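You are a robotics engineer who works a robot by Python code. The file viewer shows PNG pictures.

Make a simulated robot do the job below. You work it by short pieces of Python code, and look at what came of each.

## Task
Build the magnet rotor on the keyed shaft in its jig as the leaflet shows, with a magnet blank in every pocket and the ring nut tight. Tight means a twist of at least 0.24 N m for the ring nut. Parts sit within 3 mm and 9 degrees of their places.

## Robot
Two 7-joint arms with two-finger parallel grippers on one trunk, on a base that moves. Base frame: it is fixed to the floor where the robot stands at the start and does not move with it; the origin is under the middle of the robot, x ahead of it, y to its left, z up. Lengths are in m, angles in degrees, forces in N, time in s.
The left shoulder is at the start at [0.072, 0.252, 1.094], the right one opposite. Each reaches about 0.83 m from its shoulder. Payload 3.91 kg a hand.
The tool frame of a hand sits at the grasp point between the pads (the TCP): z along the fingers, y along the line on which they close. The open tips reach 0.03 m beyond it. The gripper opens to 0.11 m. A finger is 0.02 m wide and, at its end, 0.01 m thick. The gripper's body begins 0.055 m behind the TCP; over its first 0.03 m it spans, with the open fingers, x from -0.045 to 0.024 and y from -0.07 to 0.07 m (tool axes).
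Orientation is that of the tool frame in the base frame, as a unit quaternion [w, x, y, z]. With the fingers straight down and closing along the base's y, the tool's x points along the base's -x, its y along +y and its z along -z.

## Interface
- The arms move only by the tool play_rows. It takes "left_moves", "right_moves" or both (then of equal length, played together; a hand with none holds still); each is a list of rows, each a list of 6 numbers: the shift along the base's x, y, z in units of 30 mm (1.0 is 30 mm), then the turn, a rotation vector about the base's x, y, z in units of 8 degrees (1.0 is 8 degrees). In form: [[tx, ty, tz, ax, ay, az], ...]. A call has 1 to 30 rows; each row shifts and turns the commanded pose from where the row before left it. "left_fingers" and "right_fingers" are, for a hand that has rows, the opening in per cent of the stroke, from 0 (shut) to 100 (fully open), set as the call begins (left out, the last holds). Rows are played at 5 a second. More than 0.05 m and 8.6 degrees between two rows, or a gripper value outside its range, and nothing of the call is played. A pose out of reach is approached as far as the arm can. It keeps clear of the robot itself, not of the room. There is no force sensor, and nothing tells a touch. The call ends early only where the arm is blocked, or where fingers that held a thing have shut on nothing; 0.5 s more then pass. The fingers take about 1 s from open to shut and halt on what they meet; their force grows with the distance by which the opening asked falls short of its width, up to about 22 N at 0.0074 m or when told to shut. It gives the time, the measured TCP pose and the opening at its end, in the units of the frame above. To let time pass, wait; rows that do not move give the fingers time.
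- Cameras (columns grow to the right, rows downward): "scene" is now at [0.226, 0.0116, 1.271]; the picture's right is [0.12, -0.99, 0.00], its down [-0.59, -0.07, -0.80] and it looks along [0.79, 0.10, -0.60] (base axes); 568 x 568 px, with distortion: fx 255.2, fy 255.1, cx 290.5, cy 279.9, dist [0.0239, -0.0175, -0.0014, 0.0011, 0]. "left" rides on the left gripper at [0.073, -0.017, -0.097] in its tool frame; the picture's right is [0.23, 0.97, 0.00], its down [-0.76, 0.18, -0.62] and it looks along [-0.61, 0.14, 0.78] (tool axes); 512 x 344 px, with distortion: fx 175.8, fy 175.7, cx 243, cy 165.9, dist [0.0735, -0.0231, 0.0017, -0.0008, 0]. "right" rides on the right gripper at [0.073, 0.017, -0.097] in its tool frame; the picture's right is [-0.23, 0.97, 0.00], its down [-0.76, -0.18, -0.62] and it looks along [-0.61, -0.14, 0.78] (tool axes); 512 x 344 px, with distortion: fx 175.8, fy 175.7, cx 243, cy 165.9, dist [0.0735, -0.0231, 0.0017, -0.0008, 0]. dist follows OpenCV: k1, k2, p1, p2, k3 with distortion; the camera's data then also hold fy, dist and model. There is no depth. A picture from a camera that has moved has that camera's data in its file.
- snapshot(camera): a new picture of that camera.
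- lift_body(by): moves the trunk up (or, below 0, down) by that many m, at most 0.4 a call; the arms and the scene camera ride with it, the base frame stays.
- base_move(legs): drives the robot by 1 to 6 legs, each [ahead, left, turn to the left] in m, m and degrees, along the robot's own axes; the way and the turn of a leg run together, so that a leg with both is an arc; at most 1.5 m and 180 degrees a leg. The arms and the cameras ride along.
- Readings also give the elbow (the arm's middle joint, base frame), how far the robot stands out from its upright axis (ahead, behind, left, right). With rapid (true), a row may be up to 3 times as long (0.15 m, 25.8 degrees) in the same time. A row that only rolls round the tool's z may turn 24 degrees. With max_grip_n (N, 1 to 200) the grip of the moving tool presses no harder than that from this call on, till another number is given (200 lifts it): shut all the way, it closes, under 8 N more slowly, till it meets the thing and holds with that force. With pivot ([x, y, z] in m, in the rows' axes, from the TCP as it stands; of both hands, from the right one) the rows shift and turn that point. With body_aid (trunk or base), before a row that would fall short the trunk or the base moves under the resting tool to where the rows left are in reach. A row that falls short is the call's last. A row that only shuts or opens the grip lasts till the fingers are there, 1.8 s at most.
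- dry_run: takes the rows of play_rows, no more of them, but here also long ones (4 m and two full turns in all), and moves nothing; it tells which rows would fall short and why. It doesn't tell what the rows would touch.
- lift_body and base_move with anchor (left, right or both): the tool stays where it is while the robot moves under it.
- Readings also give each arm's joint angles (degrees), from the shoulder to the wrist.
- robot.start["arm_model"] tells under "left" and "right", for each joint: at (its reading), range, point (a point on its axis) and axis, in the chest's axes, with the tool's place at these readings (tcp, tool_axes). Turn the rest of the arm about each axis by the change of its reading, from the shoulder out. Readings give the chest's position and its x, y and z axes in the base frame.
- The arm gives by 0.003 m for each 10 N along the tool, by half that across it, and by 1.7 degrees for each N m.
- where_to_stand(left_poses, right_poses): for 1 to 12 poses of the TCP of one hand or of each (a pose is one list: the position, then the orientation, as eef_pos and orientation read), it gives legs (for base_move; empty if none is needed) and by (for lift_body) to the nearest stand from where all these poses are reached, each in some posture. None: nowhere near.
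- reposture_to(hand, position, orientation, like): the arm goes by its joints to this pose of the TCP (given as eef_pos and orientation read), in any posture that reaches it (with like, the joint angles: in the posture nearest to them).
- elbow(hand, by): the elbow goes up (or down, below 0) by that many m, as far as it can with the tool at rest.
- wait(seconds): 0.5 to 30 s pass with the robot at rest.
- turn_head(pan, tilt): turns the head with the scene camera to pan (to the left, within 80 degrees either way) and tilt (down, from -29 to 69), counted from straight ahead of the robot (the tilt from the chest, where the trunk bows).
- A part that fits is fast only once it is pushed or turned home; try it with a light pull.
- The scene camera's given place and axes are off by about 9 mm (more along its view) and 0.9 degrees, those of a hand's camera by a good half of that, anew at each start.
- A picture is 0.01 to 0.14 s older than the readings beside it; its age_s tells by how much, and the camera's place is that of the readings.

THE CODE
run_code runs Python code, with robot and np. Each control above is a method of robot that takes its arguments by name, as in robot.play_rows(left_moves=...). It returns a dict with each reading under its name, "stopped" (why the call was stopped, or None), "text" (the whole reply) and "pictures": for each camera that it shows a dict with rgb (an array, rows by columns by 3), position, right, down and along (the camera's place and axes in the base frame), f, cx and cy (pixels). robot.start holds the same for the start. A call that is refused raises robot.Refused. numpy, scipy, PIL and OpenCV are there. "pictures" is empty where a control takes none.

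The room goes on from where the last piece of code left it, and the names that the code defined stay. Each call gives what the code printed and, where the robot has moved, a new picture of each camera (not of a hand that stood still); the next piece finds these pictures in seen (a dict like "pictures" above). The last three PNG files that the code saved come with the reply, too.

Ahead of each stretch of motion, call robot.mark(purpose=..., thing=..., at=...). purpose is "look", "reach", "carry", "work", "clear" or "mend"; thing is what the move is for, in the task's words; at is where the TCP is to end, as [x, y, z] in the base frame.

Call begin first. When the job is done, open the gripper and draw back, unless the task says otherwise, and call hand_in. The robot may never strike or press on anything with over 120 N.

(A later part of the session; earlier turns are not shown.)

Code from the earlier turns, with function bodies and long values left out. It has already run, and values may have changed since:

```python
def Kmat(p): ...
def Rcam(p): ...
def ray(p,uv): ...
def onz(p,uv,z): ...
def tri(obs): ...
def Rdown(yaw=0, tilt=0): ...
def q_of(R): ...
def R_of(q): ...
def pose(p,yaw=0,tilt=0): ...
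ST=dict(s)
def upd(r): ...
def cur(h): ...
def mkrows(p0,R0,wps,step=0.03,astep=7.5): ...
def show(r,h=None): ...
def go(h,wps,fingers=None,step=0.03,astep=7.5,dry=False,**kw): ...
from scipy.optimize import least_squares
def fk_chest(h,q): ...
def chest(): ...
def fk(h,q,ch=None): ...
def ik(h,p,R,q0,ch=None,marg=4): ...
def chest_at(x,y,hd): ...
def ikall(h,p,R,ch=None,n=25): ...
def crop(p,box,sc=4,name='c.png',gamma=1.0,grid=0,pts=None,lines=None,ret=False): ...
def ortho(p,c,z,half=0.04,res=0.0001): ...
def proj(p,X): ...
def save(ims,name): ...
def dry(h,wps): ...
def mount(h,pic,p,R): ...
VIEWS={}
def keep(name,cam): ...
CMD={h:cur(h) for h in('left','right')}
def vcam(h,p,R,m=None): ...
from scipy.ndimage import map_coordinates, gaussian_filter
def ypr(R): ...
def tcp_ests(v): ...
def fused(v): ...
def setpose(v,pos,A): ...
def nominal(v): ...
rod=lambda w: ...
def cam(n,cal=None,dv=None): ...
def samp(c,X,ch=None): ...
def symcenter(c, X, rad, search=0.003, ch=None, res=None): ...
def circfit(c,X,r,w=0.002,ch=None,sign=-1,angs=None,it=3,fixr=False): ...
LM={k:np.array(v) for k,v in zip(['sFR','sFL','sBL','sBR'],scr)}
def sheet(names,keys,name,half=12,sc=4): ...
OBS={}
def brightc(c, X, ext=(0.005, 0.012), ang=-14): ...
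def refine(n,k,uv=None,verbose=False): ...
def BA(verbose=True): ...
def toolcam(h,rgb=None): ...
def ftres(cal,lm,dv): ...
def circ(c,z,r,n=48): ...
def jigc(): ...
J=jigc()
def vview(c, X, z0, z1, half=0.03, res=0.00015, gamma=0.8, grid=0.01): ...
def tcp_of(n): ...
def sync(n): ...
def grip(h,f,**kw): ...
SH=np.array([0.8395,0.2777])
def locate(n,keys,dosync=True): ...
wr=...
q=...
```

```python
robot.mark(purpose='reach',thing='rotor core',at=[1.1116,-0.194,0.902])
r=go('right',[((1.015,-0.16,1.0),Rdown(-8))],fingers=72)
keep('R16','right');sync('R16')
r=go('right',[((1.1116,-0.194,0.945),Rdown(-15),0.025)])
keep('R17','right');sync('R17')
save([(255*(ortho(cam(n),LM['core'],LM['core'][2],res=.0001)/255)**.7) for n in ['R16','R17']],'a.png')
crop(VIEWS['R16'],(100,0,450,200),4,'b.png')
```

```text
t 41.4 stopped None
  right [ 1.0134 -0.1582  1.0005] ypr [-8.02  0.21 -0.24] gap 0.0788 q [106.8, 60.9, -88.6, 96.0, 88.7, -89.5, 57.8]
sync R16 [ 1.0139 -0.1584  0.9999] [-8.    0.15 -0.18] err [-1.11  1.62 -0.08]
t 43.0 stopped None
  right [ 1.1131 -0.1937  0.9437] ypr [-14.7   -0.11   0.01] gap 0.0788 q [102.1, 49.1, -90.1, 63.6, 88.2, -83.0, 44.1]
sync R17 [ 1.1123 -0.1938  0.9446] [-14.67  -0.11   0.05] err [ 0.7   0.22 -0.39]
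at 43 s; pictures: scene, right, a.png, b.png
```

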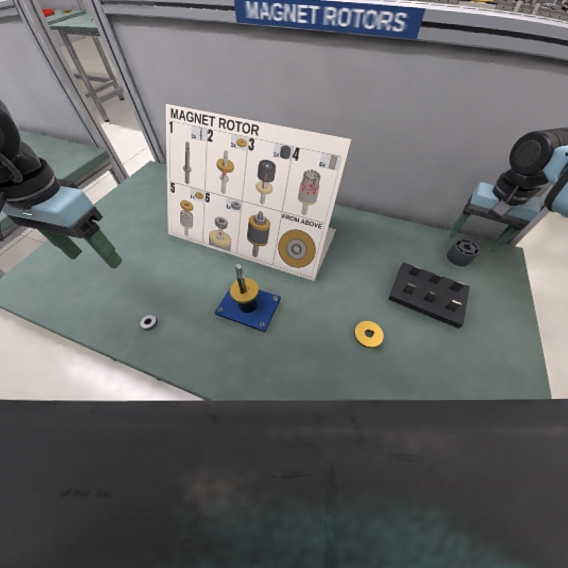

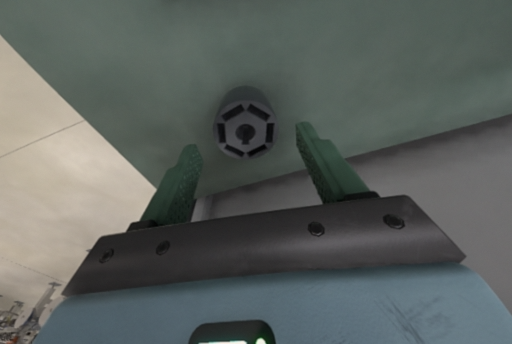

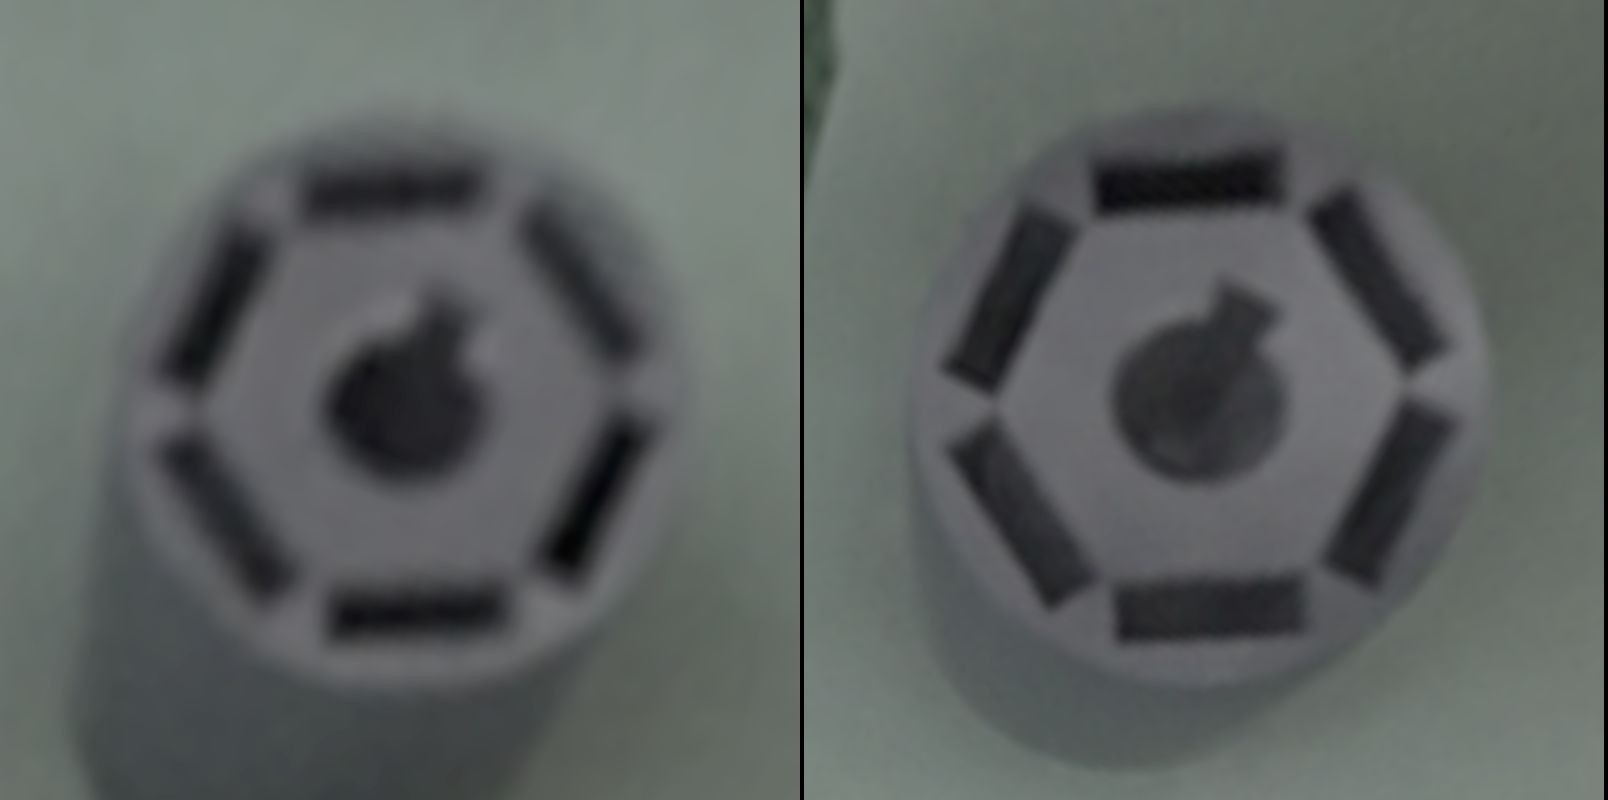

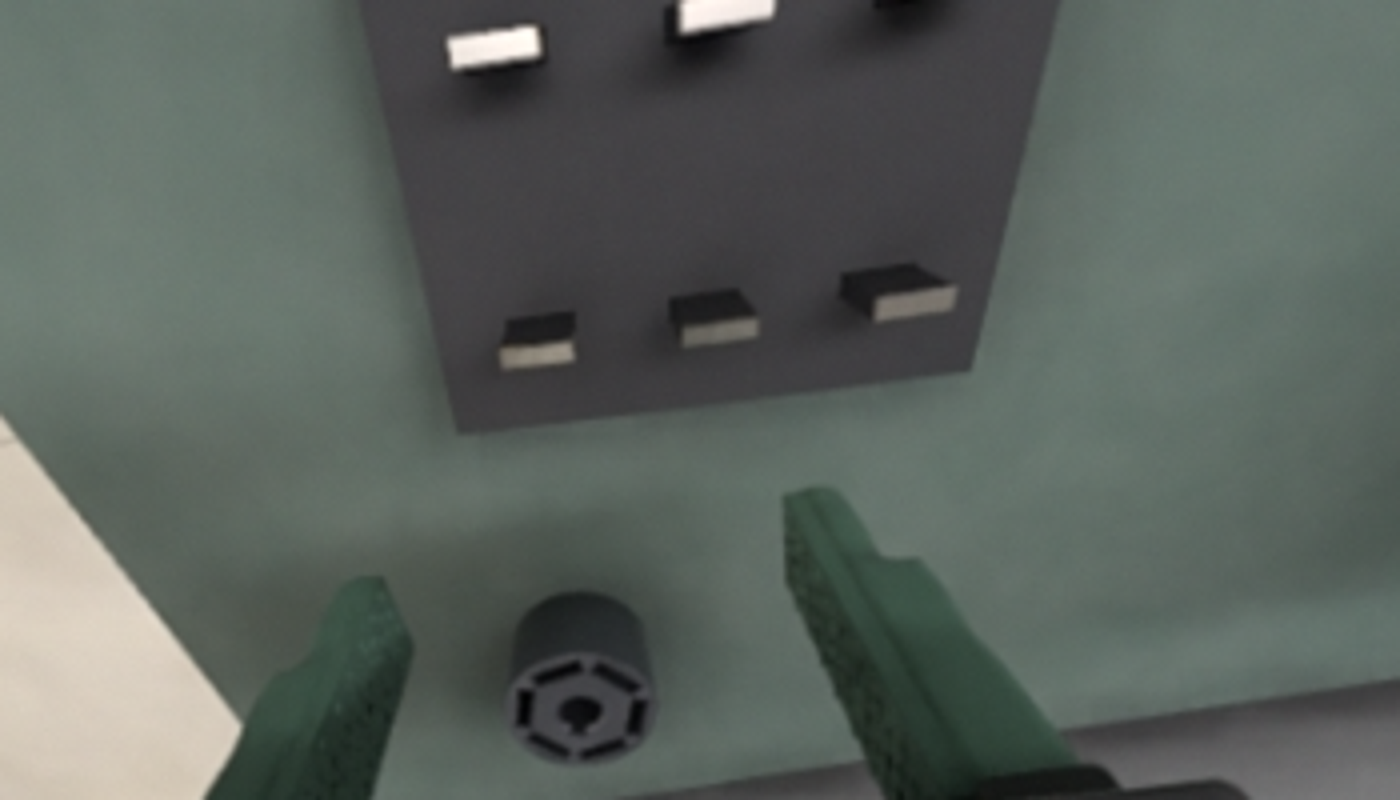

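```python
def rectpts(cx,cy,ang,hx,hy,nx=3,ny=9,fx=.45,fy=.8):
    P=[];N=[]
    for sg in(1,-1):
        for t in np.linspace(-fy,fy,ny):P.append((sg*hx,t*hy));N.append((sg,0))
        for t in np.linspace(-fx,fx,nx):P.append((t*hx,sg*hy));N.append((0,sg))
    a=np.radians(ang);M=np.array([[np.cos(a),-np.sin(a)],[np.sin(a),np.cos(a)]])
    return np.array(P)@M.T+[cx,cy],np.array(N)@M.T
RP=0.0215
def coremodel(which=range(6)):
    L=[rectpts(RP*np.cos(np.radians(30+60*i)),RP*np.sin(np.radians(30+60*i)),30+60*i,.0031,.0096) for i in which]
    return np.vstack([l[0] for l in L]),np.vstack([l[1] for l in L])
def edgefit(c,X,ang,model,w=0.0018,sign=1,ch=None,scale=True,it=4):
    P,N=model;par=np.array([X[0],X[1],np.radians(ang),1.,0.]);z=X[2]
    def place(p):
        M=np.array([[np.cos(p[2]),-np.sin(p[2])],[np.sin(p[2]),np.cos(p[2])]]);n=N@M.T;return P@M.T*p[3]+p[:2]+n*p[4],n
    for _ in range(it):
        Q,n=place(par);t=np.linspace(-w,w,73);G=Q[:,None,:]+n[:,None,:]*t[None,:,None]
        I=samp(c,np.concatenate([G,np.full(G.shape[:2]+(1,),z)],-1),ch);g=np.gradient(gaussian_filter(I,(0,3),mode='nearest'),axis=1);g=np.abs(g) if sign==0 else g*sign
        k=g.argmax(1);ok=(k>2)&(k<70);E=Q+n*t[k][:,None]
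        def f(p):
            Q,n=place(p);return np.r_[(((E-Q)*n).sum(1))[ok]*1000,0 if scale else (p[3]-1)*1e4]
        o=least_squares(f,par,loss='cauchy',f_scale=.2,x_scale=[.001,.001,.03,.03,.001]);par=o.x
    return np.r_[par[:2],z],np.degrees(par[2]),dict(scale=round(par[3],4),grow=round(par[4]*1000,2),med=round(float(np.median(np.abs(o.fun))),3),n=int(ok.sum()))
for n in['S2','S3','R2','R3','R16','R17']:
    X,a,i=edgefit(cam(n),LM['core'],-27,coremodel(),w=.0025);print(n,X,a,i);OBS[(n,'core')]=proj(cam(n),X)[0]
MAGM=rectpts(0,0,0,.0025,.009)
for n,ks in[('R16',['m2','m3','m4','m5']),('R2',['m%d'%i for i in range(6)]),('R3',['m%d'%i for i in range(6)])]:
    for k in ks:
        X,a,i=edgefit(cam(n),brightc(cam(n),LM[k]),-14,MAGM,sign=-1,w=.0025);print(n,k,X,round(a,1),i);OBS[(n,k)]=proj(cam(n),X)[0]
for k in['m3','m4','m5']:OBS.pop(('S2',k),None)
BA()
```

```text
S2 [ 1.1122 -0.1941  0.8968] -27.427776944622643 {'scale': np.float64(0.9727), 'grow': np.float64(-0.2), 'med': 0.348, 'n': 144}
S3 [ 1.1117 -0.1938  0.8968] -27.057797735975257 {'scale': np.float64(0.9828), 'grow': np.float64(-0.49), 'med': 0.289, 'n': 144}
R2 [ 1.1111 -0.194   0.8968] -26.628842977091132 {'scale': np.float64(0.9811), 'grow': np.float64(-0.33), 'med': 0.215, 'n': 144}
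R3 [ 1.1116 -0.1941  0.8968] -26.462572395889538 {'scale': np.float64(0.9866), 'grow': np.float64(-0.36), 'med': 0.274, 'n': 144}
R16 [ 1.1113 -0.1944  0.8968] -26.76324436345493 {'scale': np.float64(0.979), 'grow': np.float64(-0.3), 'med': 0.184, 'n': 144}
R17 [ 1.112  -0.1934  0.8968] -27.04388283803723 {'scale': np.float64(0.9885), 'grow': np.float64(0.02), 'med': 0.139, 'n': 144}
R16 m2 [ 0.9318 -0.1465  0.9055] -14.3 {'scale': np.float64(1.0252), 'grow': np.float64(-0.44), 'med': 0.066, 'n': 24}
R16 m3 [ 1.0079 -0.0722  0.9055] -13.8 {'scale': np.float64(0.9943), 'grow': np.float64(0.1), 'med': 0.008, 'n': 24}
R16 m4 [ 0.9974 -0.1164  0.9055] -13.4 {'scale': np.float64(1.0348), 'grow': np.float64(-0.38), 'med': 0.066, 'n': 24}
R16 m5 [ 0.9863 -0.1603  0.9055] -14.8 {'scale': np.float64(1.055), 'grow': np.float64(-0.37), 'med': 0.064, 'n': 24}
R2 m0 [ 0.9537 -0.0589  0.9055] -13.5 {'scale': np.float64(1.0355), 'grow': np.float64(-0.21), 'med': 0.068, 'n': 24}
R2 m1 [ 0.943  -0.1025  0.9055] -13.6 {'scale': np.float64(1.006), 'grow': np.float64(-0.24), 'med': 0.076, 'n': 24}
R2 m2 [ 0.9323 -0.1464  0.9055] -13.6 {'scale': np.float64(1.0164), 'grow': np.float64(-0.25), 'med': 0.059, 'n': 24}
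R2 m3 [ 1.008  -0.0724  0.9055] -15.4 {'scale': np.float64(1.0616), 'grow': np.float64(0.01), 'med': 0.072, 'n': 24}
R2 m4 [ 0.9974 -0.1162  0.9055] -14.9 {'scale': np.float64(1.0122), 'grow': np.float64(0.01), 'med': 0.067, 'n': 24}
R2 m5 [ 0.9868 -0.1595  0.9055] -13.5 {'scale': np.float64(0.9682), 'grow': np.float64(0.15), 'med': 0.07, 'n': 24}
R3 m0 [ 0.9537 -0.0586  0.9055] -13.4 {'scale': np.float64(1.0273), 'grow': np.float64(-0.16), 'med': 0.138, 'n': 24}
R3 m1 [ 0.9431 -0.1025  0.9055] -13.1 {'scale': np.float64(1.0194), 'grow': np.float64(-0.28), 'med': 0.069, 'n': 24}
R3 m2 [ 0.932  -0.1463  0.9055] -14.4 {'scale': np.float64(1.0119), 'grow': np.float64(-0.07), 'med': 0.074, 'n': 24}
R3 m3 [ 1.0081 -0.0726  0.9055] -15.1 {'scale': np.float64(0.9591), 'grow': np.float64(0.29), 'med': 0.085, 'n': 24}
R3 m4 [ 0.9976 -0.1159  0.9055] -12.9 {'scale': np.float64(1.0518), 'grow': np.float64(-0.19), 'med': 0.074, 'n': 24}
R3 m5 [ 0.9866 -0.16    0.9055] -14.2 {'scale': np.float64(0.9922), 'grow': np.float64(0.13), 'med': 0.072, 'n': 24}
chi2 59.164851529249724 dof 161
scene [ 1.92  3.68 -2.46] [0.71 0.29 0.04] +- [1.06 1.7  0.73] [0.21 0.13 0.11]
left [-1.37  6.08  4.82] [0.1  0.02 0.06] +- [0.2  0.27 0.31] [0.09 0.06 0.06]
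right [-2.83 -2.81  2.83] [-0.12  0.44 -0.5 ] +- [0.32 0.38 0.33] [0.14 0.1  0.07]
core [ 1.1115 -0.1939  0.8971] [1.06 0.6  1.5 ]
dA [ 0.7    -0.0001  0.8663] [0.33 0.38 0.47]
dB [0.8379 0.0128 0.8662] [0.29 0.27 0.44]
m0 [ 0.9537 -0.0586  0.9059] [0.45 0.39 0.72]
m1 [ 0.9429 -0.1026  0.9059] [0.45 0.41 0.72]
m2 [ 0.9321 -0.1465  0.9059] [0.38 0.36 0.72]
m3 [ 1.008  -0.0723  0.9059] [0.49 0.41 0.72]
m4 [ 0.9975 -0.1162  0.9059] [0.48 0.38 0.72]
m5 [ 0.9866 -0.16    0.9059] [0.47 0.42 0.72]
nut [0.7462 0.4664 0.869 ] [0.38 0.34 0.6 ]
sBL [0.8792 0.3229 0.8714] [0.32 0.25 0.44]
sBR [0.8685 0.2237 0.8714] [0.28 0.25 0.44]
sFL [0.8098 0.3305 0.8714] [0.29 0.25 0.44]
sFR [0.7991 0.2313 0.8714] [0.24 0.24 0.44]
top [0.8398 0.2772 1.0025] [0.42 0.35 0.58]
L10 [ 0.4   0.33 -0.03] [ 0.03 -0.07  0.02] {'sFR': 0.09, 'sFL': 0.04, 'sBL': 0.03, 'dB': 0.04}
L11 [ 0.05 -0.09 -0.33] [0.03 0.   0.  ] {'sFR': 0.01, 'sFL': 0.04, 'dB': 0.04}
L12 [-0.02  0.39 -0.39] [0.06 0.01 0.03] {'sFR': 0.08, 'sFL': 0.03, 'sBL': 0.04, 'dB': 0.01}
L13 [-0.17  0.3   0.1 ] [0.03 0.02 0.03] {'sFR': 0.03, 'sFL': 0.04}
L14 [-0.32  0.18  0.39] [-0.03  0.02  0.08] {'sFR': 0.03, 'sFL': 0.06, 'dB': 0.05}
L15 [-0.06  0.25  0.19] [-0.02  0.01  0.04] {'sFR': 0.08, 'sFL': 0.05, 'sBL': 0.06, 'nut': 0.02}
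L2 [ 0.06 -0.59  0.26] [-0.11 -0.06 -0.08] {'sFR': 0.07, 'sFL': 0.1, 'sBL': 0.07}
L3 [0.05 0.01 0.06] [-0.03 -0.    0.05] {'sFR': 0.11, 'sFL': 0.06, 'sBL': 0.13, 'nut': 0.02}
L4 [ 0.33 -0.39 -0.02] [-0.03 -0.05 -0.01] {'sFR': 0.02, 'sFL': 0.05, 'sBL': 0.07, 'sBR': 0.07, 'dB': 0.06, 'nut': 0.04, 'top': 0.06}
L5 [-0.41 -0.15  0.06] [ 0.02  0.1  -0.13] {'sFR': 0.16, 'sFL': 0.06, 'sBL': 0.09, 'sBR': 0.16, 'nut': 0.13, 'top': 0.06}
L6 [ 0.46 -0.37 -0.42] [-0.09 -0.05  0.01] {'sBR': 0.02, 'dA': 0.06, 'dB': 0.01}
R16 [ 0.17  0.12 -0.05] [ 0.01 -0.02  0.03] {'core': 0.14, 'm2': 0.1, 'm3': 0.1, 'm4': 0.06, 'm5': 0.15}
R17 [-0.22 -0.4  -0.01] [-0.03  0.02 -0.02] {'core': 0.15}
R2 [-0.06  0.3   0.18] [ 0.04 -0.01 -0.01] {'sBR': 0.02, 'dB': 0.05, 'm0': 0.19, 'm1': 0.04, 'm2': 0.12, 'm3': 0.1, 'm4': 0.08, 'm5': 0.27, 'core': 0.13}
R3 [-0.24  0.12  0.02] [ 0.02  0.03 -0.02] {'sFL': 0.16, 'sBL': 0.13, 'sBR': 0.02, 'dB': 0.07, 'm0': 0.03, 'm1': 0.07, 'm2': 0.12, 'm3': 0.15, 'm4': 0.13, 'm5': 0.01, 'core': 0.04}
S2 [ 0.36  0.2  -0.6 ] [-0.02 -0.01  0.01] {'sFR': 0.06, 'sFL': 0.13, 'sBR': 0.15, 'dA': 0.06, 'dB': 0.08, 'nut': 0.08, 'top': 0.14, 'm0': 0.17, 'm1': 0.13, 'm2': 0.16, 'core': 0.1}
S3 [-0.4  -0.24  0.6 ] [ 0.02 -0.01 -0.02] {'sFR': 0.09, 'sFL': 0.05, 'sBR': 0.23, 'dB': 0.02, 'nut': 0.06, 'm0': 0.42, 'm2': 0.14, 'core': 0.04}
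jig [0.8391 0.2771 0.8714] 0.09980522522397647 0.06983050265652803
at 43 s; pictures: none, as the robot has not moved
```

```python
RP=0.0212
sync('R17')
r=go('right',[((1.1115,-0.1939,0.903),Rdown(-14.7),0.014)])
keep('R18','right');sync('R18')
tc=toolcam('right',VIEWS['R18']['rgb']);p,R=tcp_of('R18');rel=R.inv().apply(LM['core']-p);print(rel)
X,a,i=edgefit(tc,rel,192,coremodel(),w=.0025);print(X,a,i)
if np.linalg.norm(X[:2])<0.002:
    grip('right',0);keep('R19','right');tc=toolcam('right',VIEWS['R19']['rgb'])
    X,a,i=edgefit(tc,X,a,coremodel(),w=.0025);print(X,a,i);print(tcp_of('R19')[0],ypr(tcp_of('R19')[1]))
save([255*(ortho(tc,(0,0),rel[2])/255)**.7],'a.png')
```

```text
sync R17 [ 1.112  -0.1943  0.9446] [-14.69  -0.1    0.01] err [-0.26 -0.47 -0.02]
t 44.0 stopped None
  right [ 1.1126 -0.1931  0.903 ] ypr [-14.71  -0.21   0.14] gap 0.0788 q [97.9, 47.6, -89.9, 61.1, 87.2, -78.9, 43.3]
sync R18 [ 1.1125 -0.1935  0.9039] [-14.7   -0.19   0.09] err [1.04 0.41 0.88]
[ 0.0009 -0.0007  0.0068]
[ 0.0013 -0.0003  0.0068] 191.9204768882994 {'scale': np.float64(0.9926), 'grow': np.float64(-0.29), 'med': 0.153, 'n': 144}
t 45.0 stopped None
  right [ 1.1128 -0.1936  0.9028] ypr [-14.71  -0.21   0.14] gap 0.0575 q [97.9, 47.6, -89.9, 61.0, 87.2, -78.9, 43.1]
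[0.0007 0.     0.0068] 192.06326738669145 {'scale': np.float64(0.9944), 'grow': np.float64(-0.27), 'med': 0.199, 'n': 144}
[ 1.1127 -0.194   0.9037] [-14.6711  -0.1938   0.0837]
at 45 s; pictures: scene, right, a.png
```

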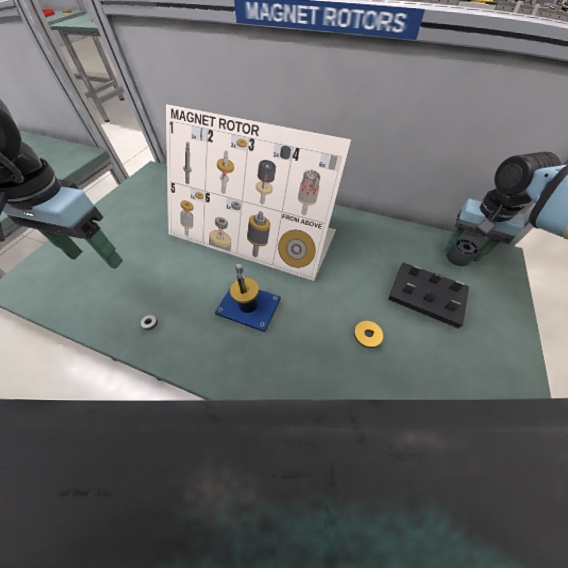

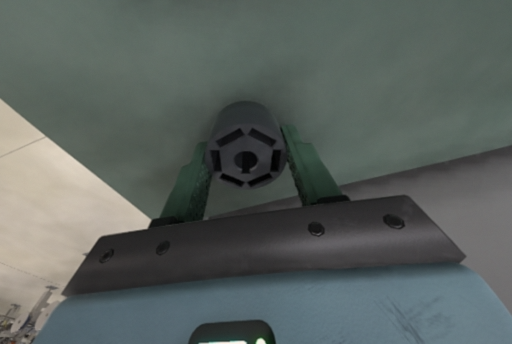

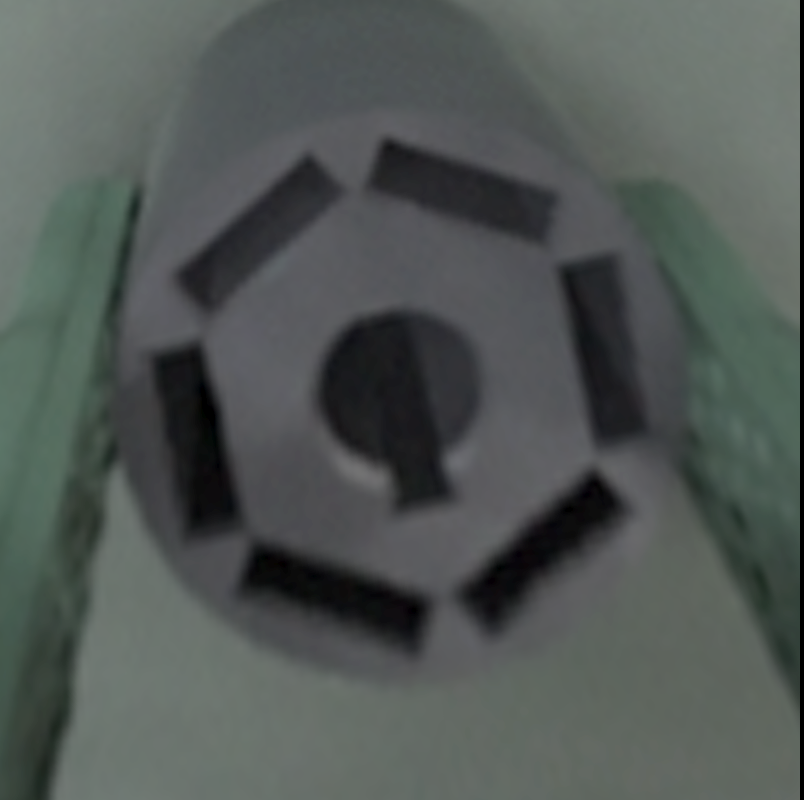

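```python
SH=np.array([0.8394,0.2772])
robot.mark(purpose='carry',thing='rotor core',at=[*SH,0.974])
r=go('right',[((1.11,-0.193,0.925),None,0.022),((1.07,-0.17,0.99),Rdown(5)),((0.865,0.14,1.07),Rdown(127)),((*SH,1.068),Rdown(185.85),0.02)],astep=8.3)
keep('R20','right');keep('S20','scene');sync('R20')
tc=toolcam('right',VIEWS['R20']['rgb'])
Xc,ac,i=edgefit(tc,X,a,coremodel(),w=.0025);print(Xc,ac,i)
c=cam('R20')
save([crop(c,(170,30,310,195),6,ret=True,gamma=.7,pts=proj(c,[LM[k] for k in['sFR','sFL','sBL','sBR','top']]))],'a.png')
```

```text
t 50.9 stopped None
  right [0.8372 0.2767 1.067 ] ypr [-174.16    0.12   -0.11] gap 0.0575 q [112.9, -2.0, -84.7, 80.9, 92.6, -95.7, -87.7]
sync R20 [0.8382 0.2768 1.0673] [-174.18    0.15   -0.02] err [-1.24 -0.37 -0.73]
[0.0008 0.     0.0068] 191.91736940587953 {'scale': np.float64(0.9912), 'grow': np.float64(-0.32), 'med': 0.199, 'n': 144}
at 51 s; pictures: scene, right, a.png
```

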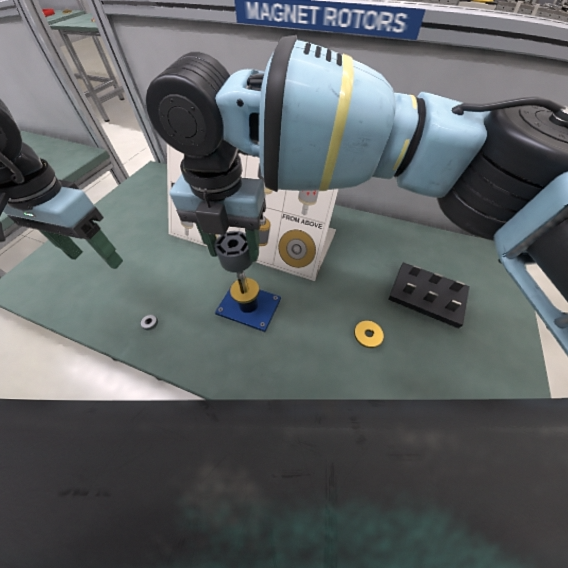

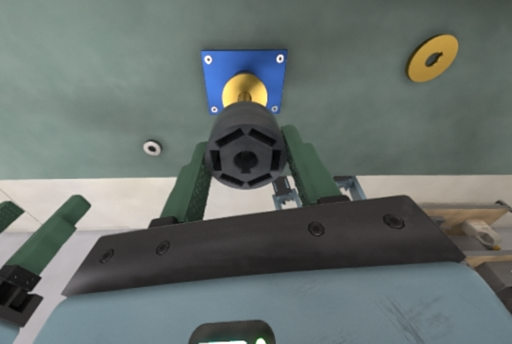

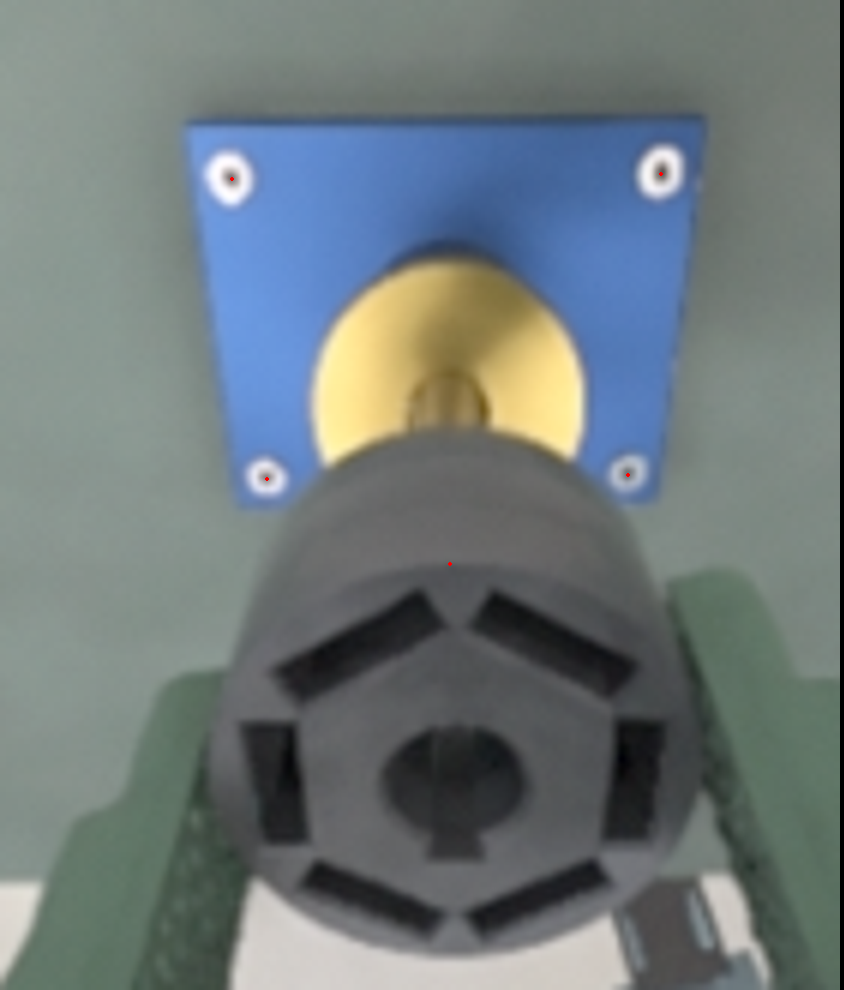

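```python
locate('R20',['sFR','sFL','sBL','sBR','dB','nut'],False)
locate('S20',['sFR','sFL','sBR','dB','nut'],False)
for n,k,uv in[('L11','top',None),('L12','top',None)]:
    X,rr,e,E=circfit(cam(n),LM['top'],0.005,0.0012,ch=[0,0,1]);print(n,X,rr,e);OBS[(n,k)]=proj(cam(n),X)[0]
BA(False);print(LM['top'])
sync('R20')
tc=toolcam('right',VIEWS['R20']['rgb']);Xc,ac,i=edgefit(tc,Xc,ac,coremodel(),w=.002);print(Xc,ac,i)
print(circfit(tc,Xc,.029,.002,sign=1,angs=np.arange(105,255,2))[:3])
p,R=tcp_of('R20');Xw=p+R.apply(Xc);print(Xw)
Xs,a_,i=edgefit(cam('S20'),Xw,174,coremodel(),w=.0025);print(Xs,a_,i)
print(tri([(cam('R20'),proj(cam('R20'),Xw)[0]),(cam('S20'),proj(cam('S20'),Xs)[0])]))
for n in['R18','R19','R20']:
    tc=toolcam('right',VIEWS[n]['rgb']);print(n,circfit(tc,(0,0,.0455),.029,.003,sign=0,angs=np.arange(-40,65,2),fixr=True)[:3])
print(circfit(cam('R20'),(*SH,.9275),.029,.002,ch=[1,0,-.5],angs=np.arange(-110,110,3))[:3],circfit(cam('L15'),(*SH,.9275),.029,.002,ch=[1,0,-.5])[:3])
```

```text
locate R20 [-0.26  0.18  0.1 ] [-0.08  0.02 -0.  ] res [0.08 0.05 0.1  0.16 0.16 0.25]
locate S20 [-0.16  0.03 -0.18] [-0.01  0.04  0.  ] res [0.1  0.02 0.14 0.03 0.08]
L11 [0.8406 0.2772 1.0025] 0.004780667398802767 0.08450244437818027
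L12 [0.8409 0.277  1.0025] 0.004629623774218215 0.06737799903646118
chi2 69.85517288886771 dof 187
scene [ 1.9   3.07 -2.37] [0.63 0.29 0.06] +- [0.98 1.61 0.66] [0.19 0.12 0.1 ]
left [-1.44  5.97  4.73] [0.04 0.04 0.08] +- [0.2  0.26 0.29] [0.08 0.05 0.05]
right [-3.06 -2.87  2.89] [-0.14  0.51 -0.46] +- [0.28 0.33 0.3 ] [0.12 0.09 0.06]
jig [0.8392 0.2771 0.8716] 0.09975466828114984 0.06981389208797369
[0.8402 0.2772 1.0028]
sync R20 [0.838  0.277  1.0674] [-174.18    0.13    0.02] err [-0.16  0.16  0.11]
[ 0.0009 -0.      0.0068] 191.9827230908378 {'scale': np.float64(0.9906), 'grow': np.float64(-0.31), 'med': 0.181, 'n': 144}
(array([ 0.0002, -0.0001,  0.0068]), np.float64(0.028551551388058077), np.float64(0.07219309544513955))
[0.8389 0.2771 1.0606]
[0.8397 0.2774 1.0606] 173.42675210344908 {'scale': np.float64(0.9835), 'grow': np.float64(-0.12), 'med': 0.218, 'n': 144}
(array([0.8392, 0.2771, 1.0611]), [np.float64(4.525295310426841e-05), np.float64(4.5252953104371644e-05)])
R18 (array([ 0.001 , -0.0006,  0.0455]), np.float64(0.029), np.float64(0.10494263220961475))
R19 (array([ 0.0006, -0.0001,  0.0455]), np.float64(0.029), np.float64(0.09554060149809251))
R20 (array([ 0.0005, -0.0001,  0.0455]), np.float64(0.029), np.float64(0.0962015182314549))
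(array([0.8383, 0.2771, 0.9275]), np.float64(0.028988148005406666), np.float64(0.07505193482059552)) (array([0.8395, 0.2766, 0.9275]), np.float64(0.02874023068167773), np.float64(0.13143265507892765))
at 51 s; pictures: none, as the robot has not moved
```

```python
SH=np.array([0.8393,0.2771]);T=SH-[0.0008,0.0001]
def corestate(n):
    keep(n,'right');locate(n,['sBL','sBR','dB','nut'],False);p,R=tcp_of(n);tc=toolcam('right',VIEWS[n]['rgb']);X,a,i=edgefit(tc,Xc,ac,coremodel(),w=.002)
    print(n,'tcp',p,ypr(R).round(2),'err',((p-CMD['right'][0])*1000).round(2),'inhand',X,round(a,2),i['scale'],'world',p+R.apply(X));return p,R
r=go('right',[((*T,1.04),None,0.01)])
p,R=corestate('R21')
CMD['right']=(p,R)
r=go('right',[((*T,1.033),None,0.007),((*T,1.012),None,0.003)])
p,R=corestate('R22')
```

```text
t 51.9 stopped None
  right [0.8404 0.2787 1.038 ] ypr [-174.38    0.      0.  ] gap 0.0575 q [110.3, -2.0, -86.5, 81.0, 90.3, -93.6, -87.8]
locate R21 [ 1.05 -0.36  1.16] [-0.   -0.02 -0.  ] res [0.14 0.08 0.06 0.31]
R21 tcp [0.8409 0.2775 1.0402] [-174.36    0.11   -0.02] err [2.41 0.5  0.16] inhand [ 0.0009 -0.0001  0.0068] 192.09 0.9921 world [0.8418 0.2777 1.0334]
t 54.0 stopped None
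  right [0.8359 0.2771 1.0131] ypr [-174.38    0.11    0.01] gap 0.0575 q [107.7, -1.6, -88.2, 82.4, 88.0, -91.6, -86.9]
locate R22 [ 0.85 -0.54  0.08] [ 0.04 -0.03 -0.02] res [0.17 0.1  0.05 0.23]
R22 tcp [0.8367 0.2762 1.0126] [-174.34    0.15   -0.12] err [-1.75 -0.79  0.59] inhand [ 0.0009 -0.      0.0068] 191.92 0.9909 world [0.8376 0.2764 1.0058]
at 54 s; pictures: scene, right
```

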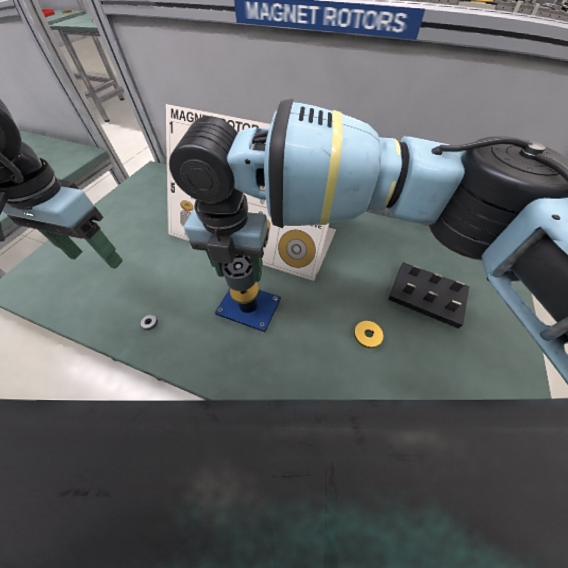

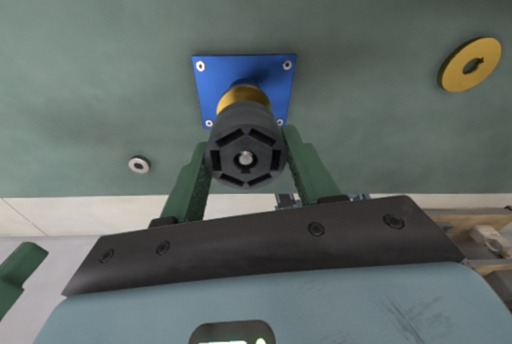

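```python
keep('L22','left');locate('L22',['sFR','sFL','sBL','nut'],False);keep('S22','scene')
c=cam('R22')
save([crop(c,(200,95,295,195),9,ret=True,gamma=.6,pts=proj(c,[LM[k] for k in['sFR','sFL','sBL','sBR']]+[(*SH,1.0035)])),vview(cam('L22'),SH.tolist()+[0],.88,1.02,0.045)],'a.png')
print(circfit(c,(*SH,1.0035),0.0048,0.002,ch=[0,0,1])[:3])
for n in['R20','R21','R22']:
    v=VIEWS[n];print(n,v['st']['chest position'],v['st']['chest axes'][0],v['st']['robot x, y, heading'])
    for p,R in tcp_ests(v): print('   ',p,ypr(R).round(2))
```

```text
locate L22 [ 0.35 -0.16  0.57] [-0.06 -0.05  0.01] res [0.08 0.05 0.03 0.06]
(array([0.8382, 0.2764, 1.0035]), np.float64(0.005762559609128946), np.float64(0.32045961969484316))
R20 [0.4588, 0.0847, 1.2076] [0.9125, 0.241, -0.3305] [0.4346, 0.0776, 14.9]
    [0.839  0.2768 1.0676] [-174.11    0.18    0.03]
    [0.8372 0.2767 1.067 ] [-174.16    0.12   -0.11]
    [0.8384 0.2771 1.0662] [-174.31    0.15    0.03]
    [0.8394 0.2772 1.068 ] [-174.15    0.      0.  ]
R21 [0.4588, 0.0846, 1.2077] [0.9125, 0.2411, -0.3304] [0.4346, 0.0775, 14.9]
    [0.8392 0.2768 1.0401] [-174.33    0.13   -0.07]
    [0.8404 0.2787 1.038 ] [-174.38    0.      0.  ]
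    [0.8398 0.2784 1.038 ] [-174.36    0.16    0.02]
    [0.8385 0.277  1.04  ] [-174.18    0.13    0.02]
R22 [0.4588, 0.0845, 1.2077] [0.9125, 0.2411, -0.3303] [0.4346, 0.0775, 14.9]
    [0.8359 0.2762 1.0125] [-174.24    0.09   -0.19]
    [0.8359 0.2771 1.0131] [-174.38    0.11    0.01]
    [0.8357 0.2766 1.0104] [-174.35    0.18   -0.02]
    [0.8385 0.277  1.012 ] [-174.36    0.11   -0.02]
at 54 s; pictures: a.png
```

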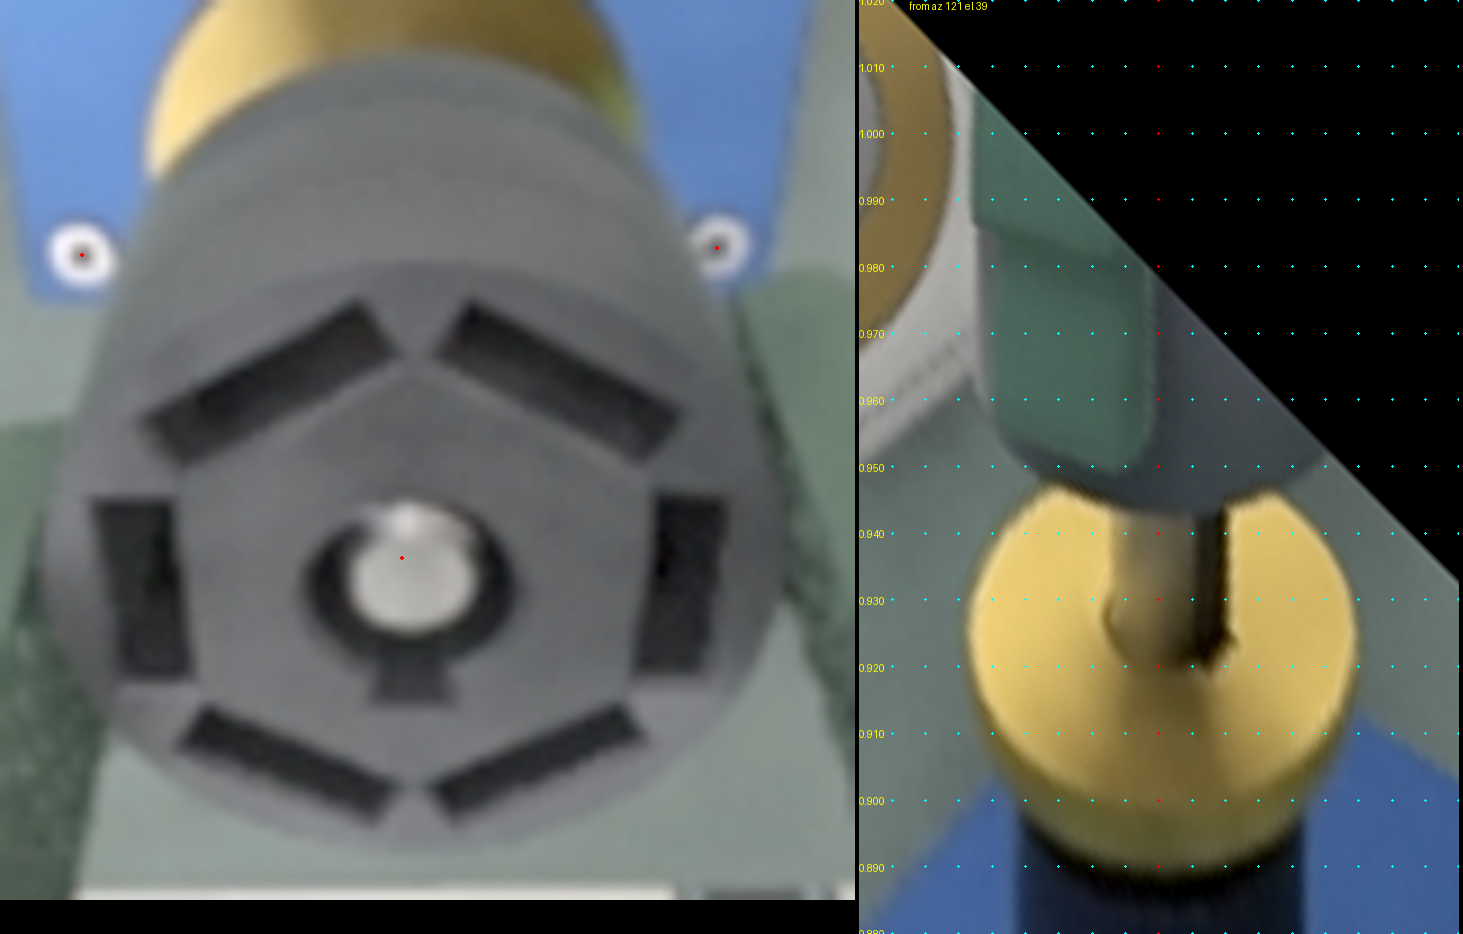

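```python
CMD['right']=(p,R)
p,R=tcp_of('R22');CMD['right']=(p,R)
T2=p[:2]+[0.0013,0.0006]
r=go('right',[((*T2,1.006),None,0.007),((*T2,0.982),None,0.006),((*T2,0.9715),None,0.003)])
p,R=corestate('R23')
keep('L23','left');locate('L23',['sFR','sFL','sBL','nut'],False)
c=cam('R23')
save([crop(c,(200,95,295,205),8,ret=True,gamma=.6,pts=proj(c,[LM[k] for k in['sFR','sFL','sBL','sBR']]+[(*SH,1.0035)])),vview(cam('L23'),SH.tolist()+[0],.88,1.02,0.045)],'a.png')
```

```text
t 55.9 stopped None
  right [0.837  0.2782 0.9732] ypr [-174.38    0.      0.  ] gap 0.0575 q [105.0, -1.9, -91.4, 81.2, 85.9, -88.1, -87.5]
locate R23 [ 0.74 -0.43  0.07] [ 0.02 -0.03  0.01] res [0.07 0.04 0.03 0.08]
R23 tcp [0.8383 0.2771 0.9743] [-174.39    0.07   -0.05] err [0.26 0.34 2.84] inhand [ 0.0008 -0.0001  0.0068] 192.01 0.9921 world [0.8391 0.2773 0.9676]
locate L23 [ 0.5  -0.25  0.4 ] [-0.06 -0.05  0.03] res [0.08 0.06 0.05 0.03]
at 56 s; pictures: scene, right, a.png
```

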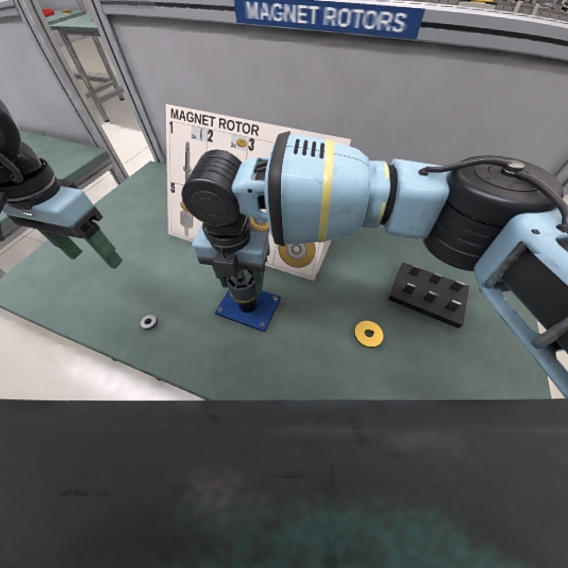

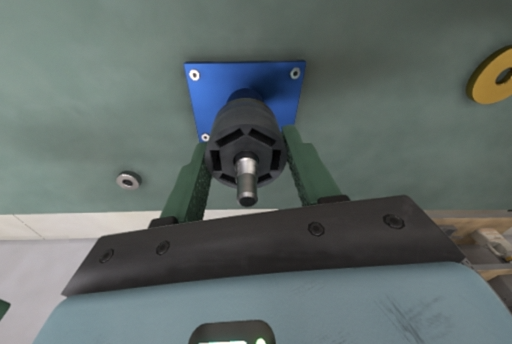

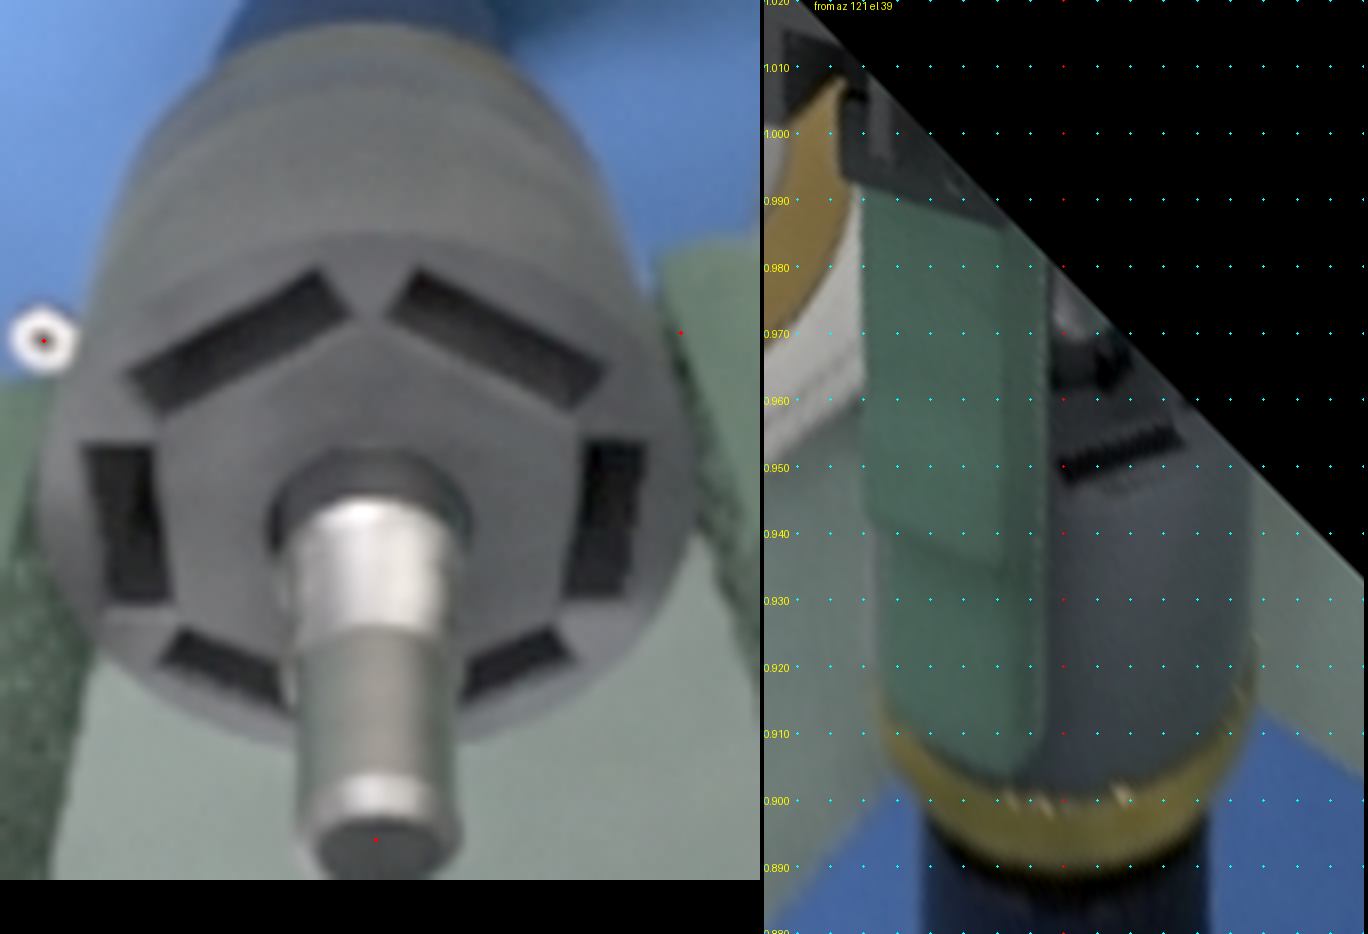

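```python
robot.mark(purpose='clear',thing='rotor core',at=[0.838,0.27,1.045])
grip('right',63)
r=go('right',[((*T2,0.99),None,0.018),((*T2,1.042),None,0.026)])
keep('R24','right');locate('R24',['sBL','sBR','sFL','sFR','dB','nut'],False);print(tcp_of('R24')[0]-CMD['right'][0])
CORE=edgefit(cam('R24'),np.r_[SH,.9676],173.8,coremodel([1,2,3,4]),w=.002);print(CORE)
keep('L24','left');locate('L24',['sFR','sFL','sBL','nut'],False)
m=LM['m0'];robot.mark(purpose='reach',thing='magnet blank 1',at=[m[0],m[1],0.926])
r=go('right',[((0.85,0.20,1.045),Rdown(180),0.035),((m[0]-0.004,m[1]+0.012,0.975),Rdown(166.3),0.04),((m[0],m[1],0.945),None,0.016)],fingers=25)
keep('R25','right');sync('R25')
save([ortho(cam('R25'),m,m[2],half=0.05,res=.000125),ortho(cam('R24'),SH,.9676)],'a.png')
```

```text
t 56.6 stopped None
  right [0.8368 0.2778 0.9701] ypr [-174.38   -0.11   -0.01] gap 0.0698 q [104.7, -1.9, -91.6, 81.1, 85.6, -87.9, -87.6]
t 57.8 stopped None
  right [0.836  0.2788 1.0407] ypr [-174.38    0.      0.  ] gap 0.0698 q [111.2, -1.8, -86.9, 81.8, 91.2, -93.3, -87.1]
locate R24 [ 0.9  -0.98 -0.9 ] [ 0.07 -0.07 -0.01] res [0.21 0.17 0.03 0.07 0.18 0.36]
[-0.0009  0.0007 -0.0018]
(array([0.8392, 0.2776, 0.9676]), np.float64(173.53026287061647), {'scale': np.float64(0.9942), 'grow': np.float64(-0.13), 'med': 0.11, 'n': 96})
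locate L24 [ 0.23 -0.49  0.32] [-0.07 -0.03  0.01] res [0.07 0.09 0.03 0.02]
t 60.8 stopped None
  right [ 0.9517 -0.0576  0.9433] ypr [166.22  -0.01  -0.11] gap 0.0273 q [100.6, 52.6, -91.0, 107.6, 82.6, -84.1, -96.1]
sync R25 [ 0.9518 -0.0583  0.9439] [166.3    0.02  -0.06] err [-1.94  0.36 -1.08]
at 61 s; pictures: scene, right, a.png
```

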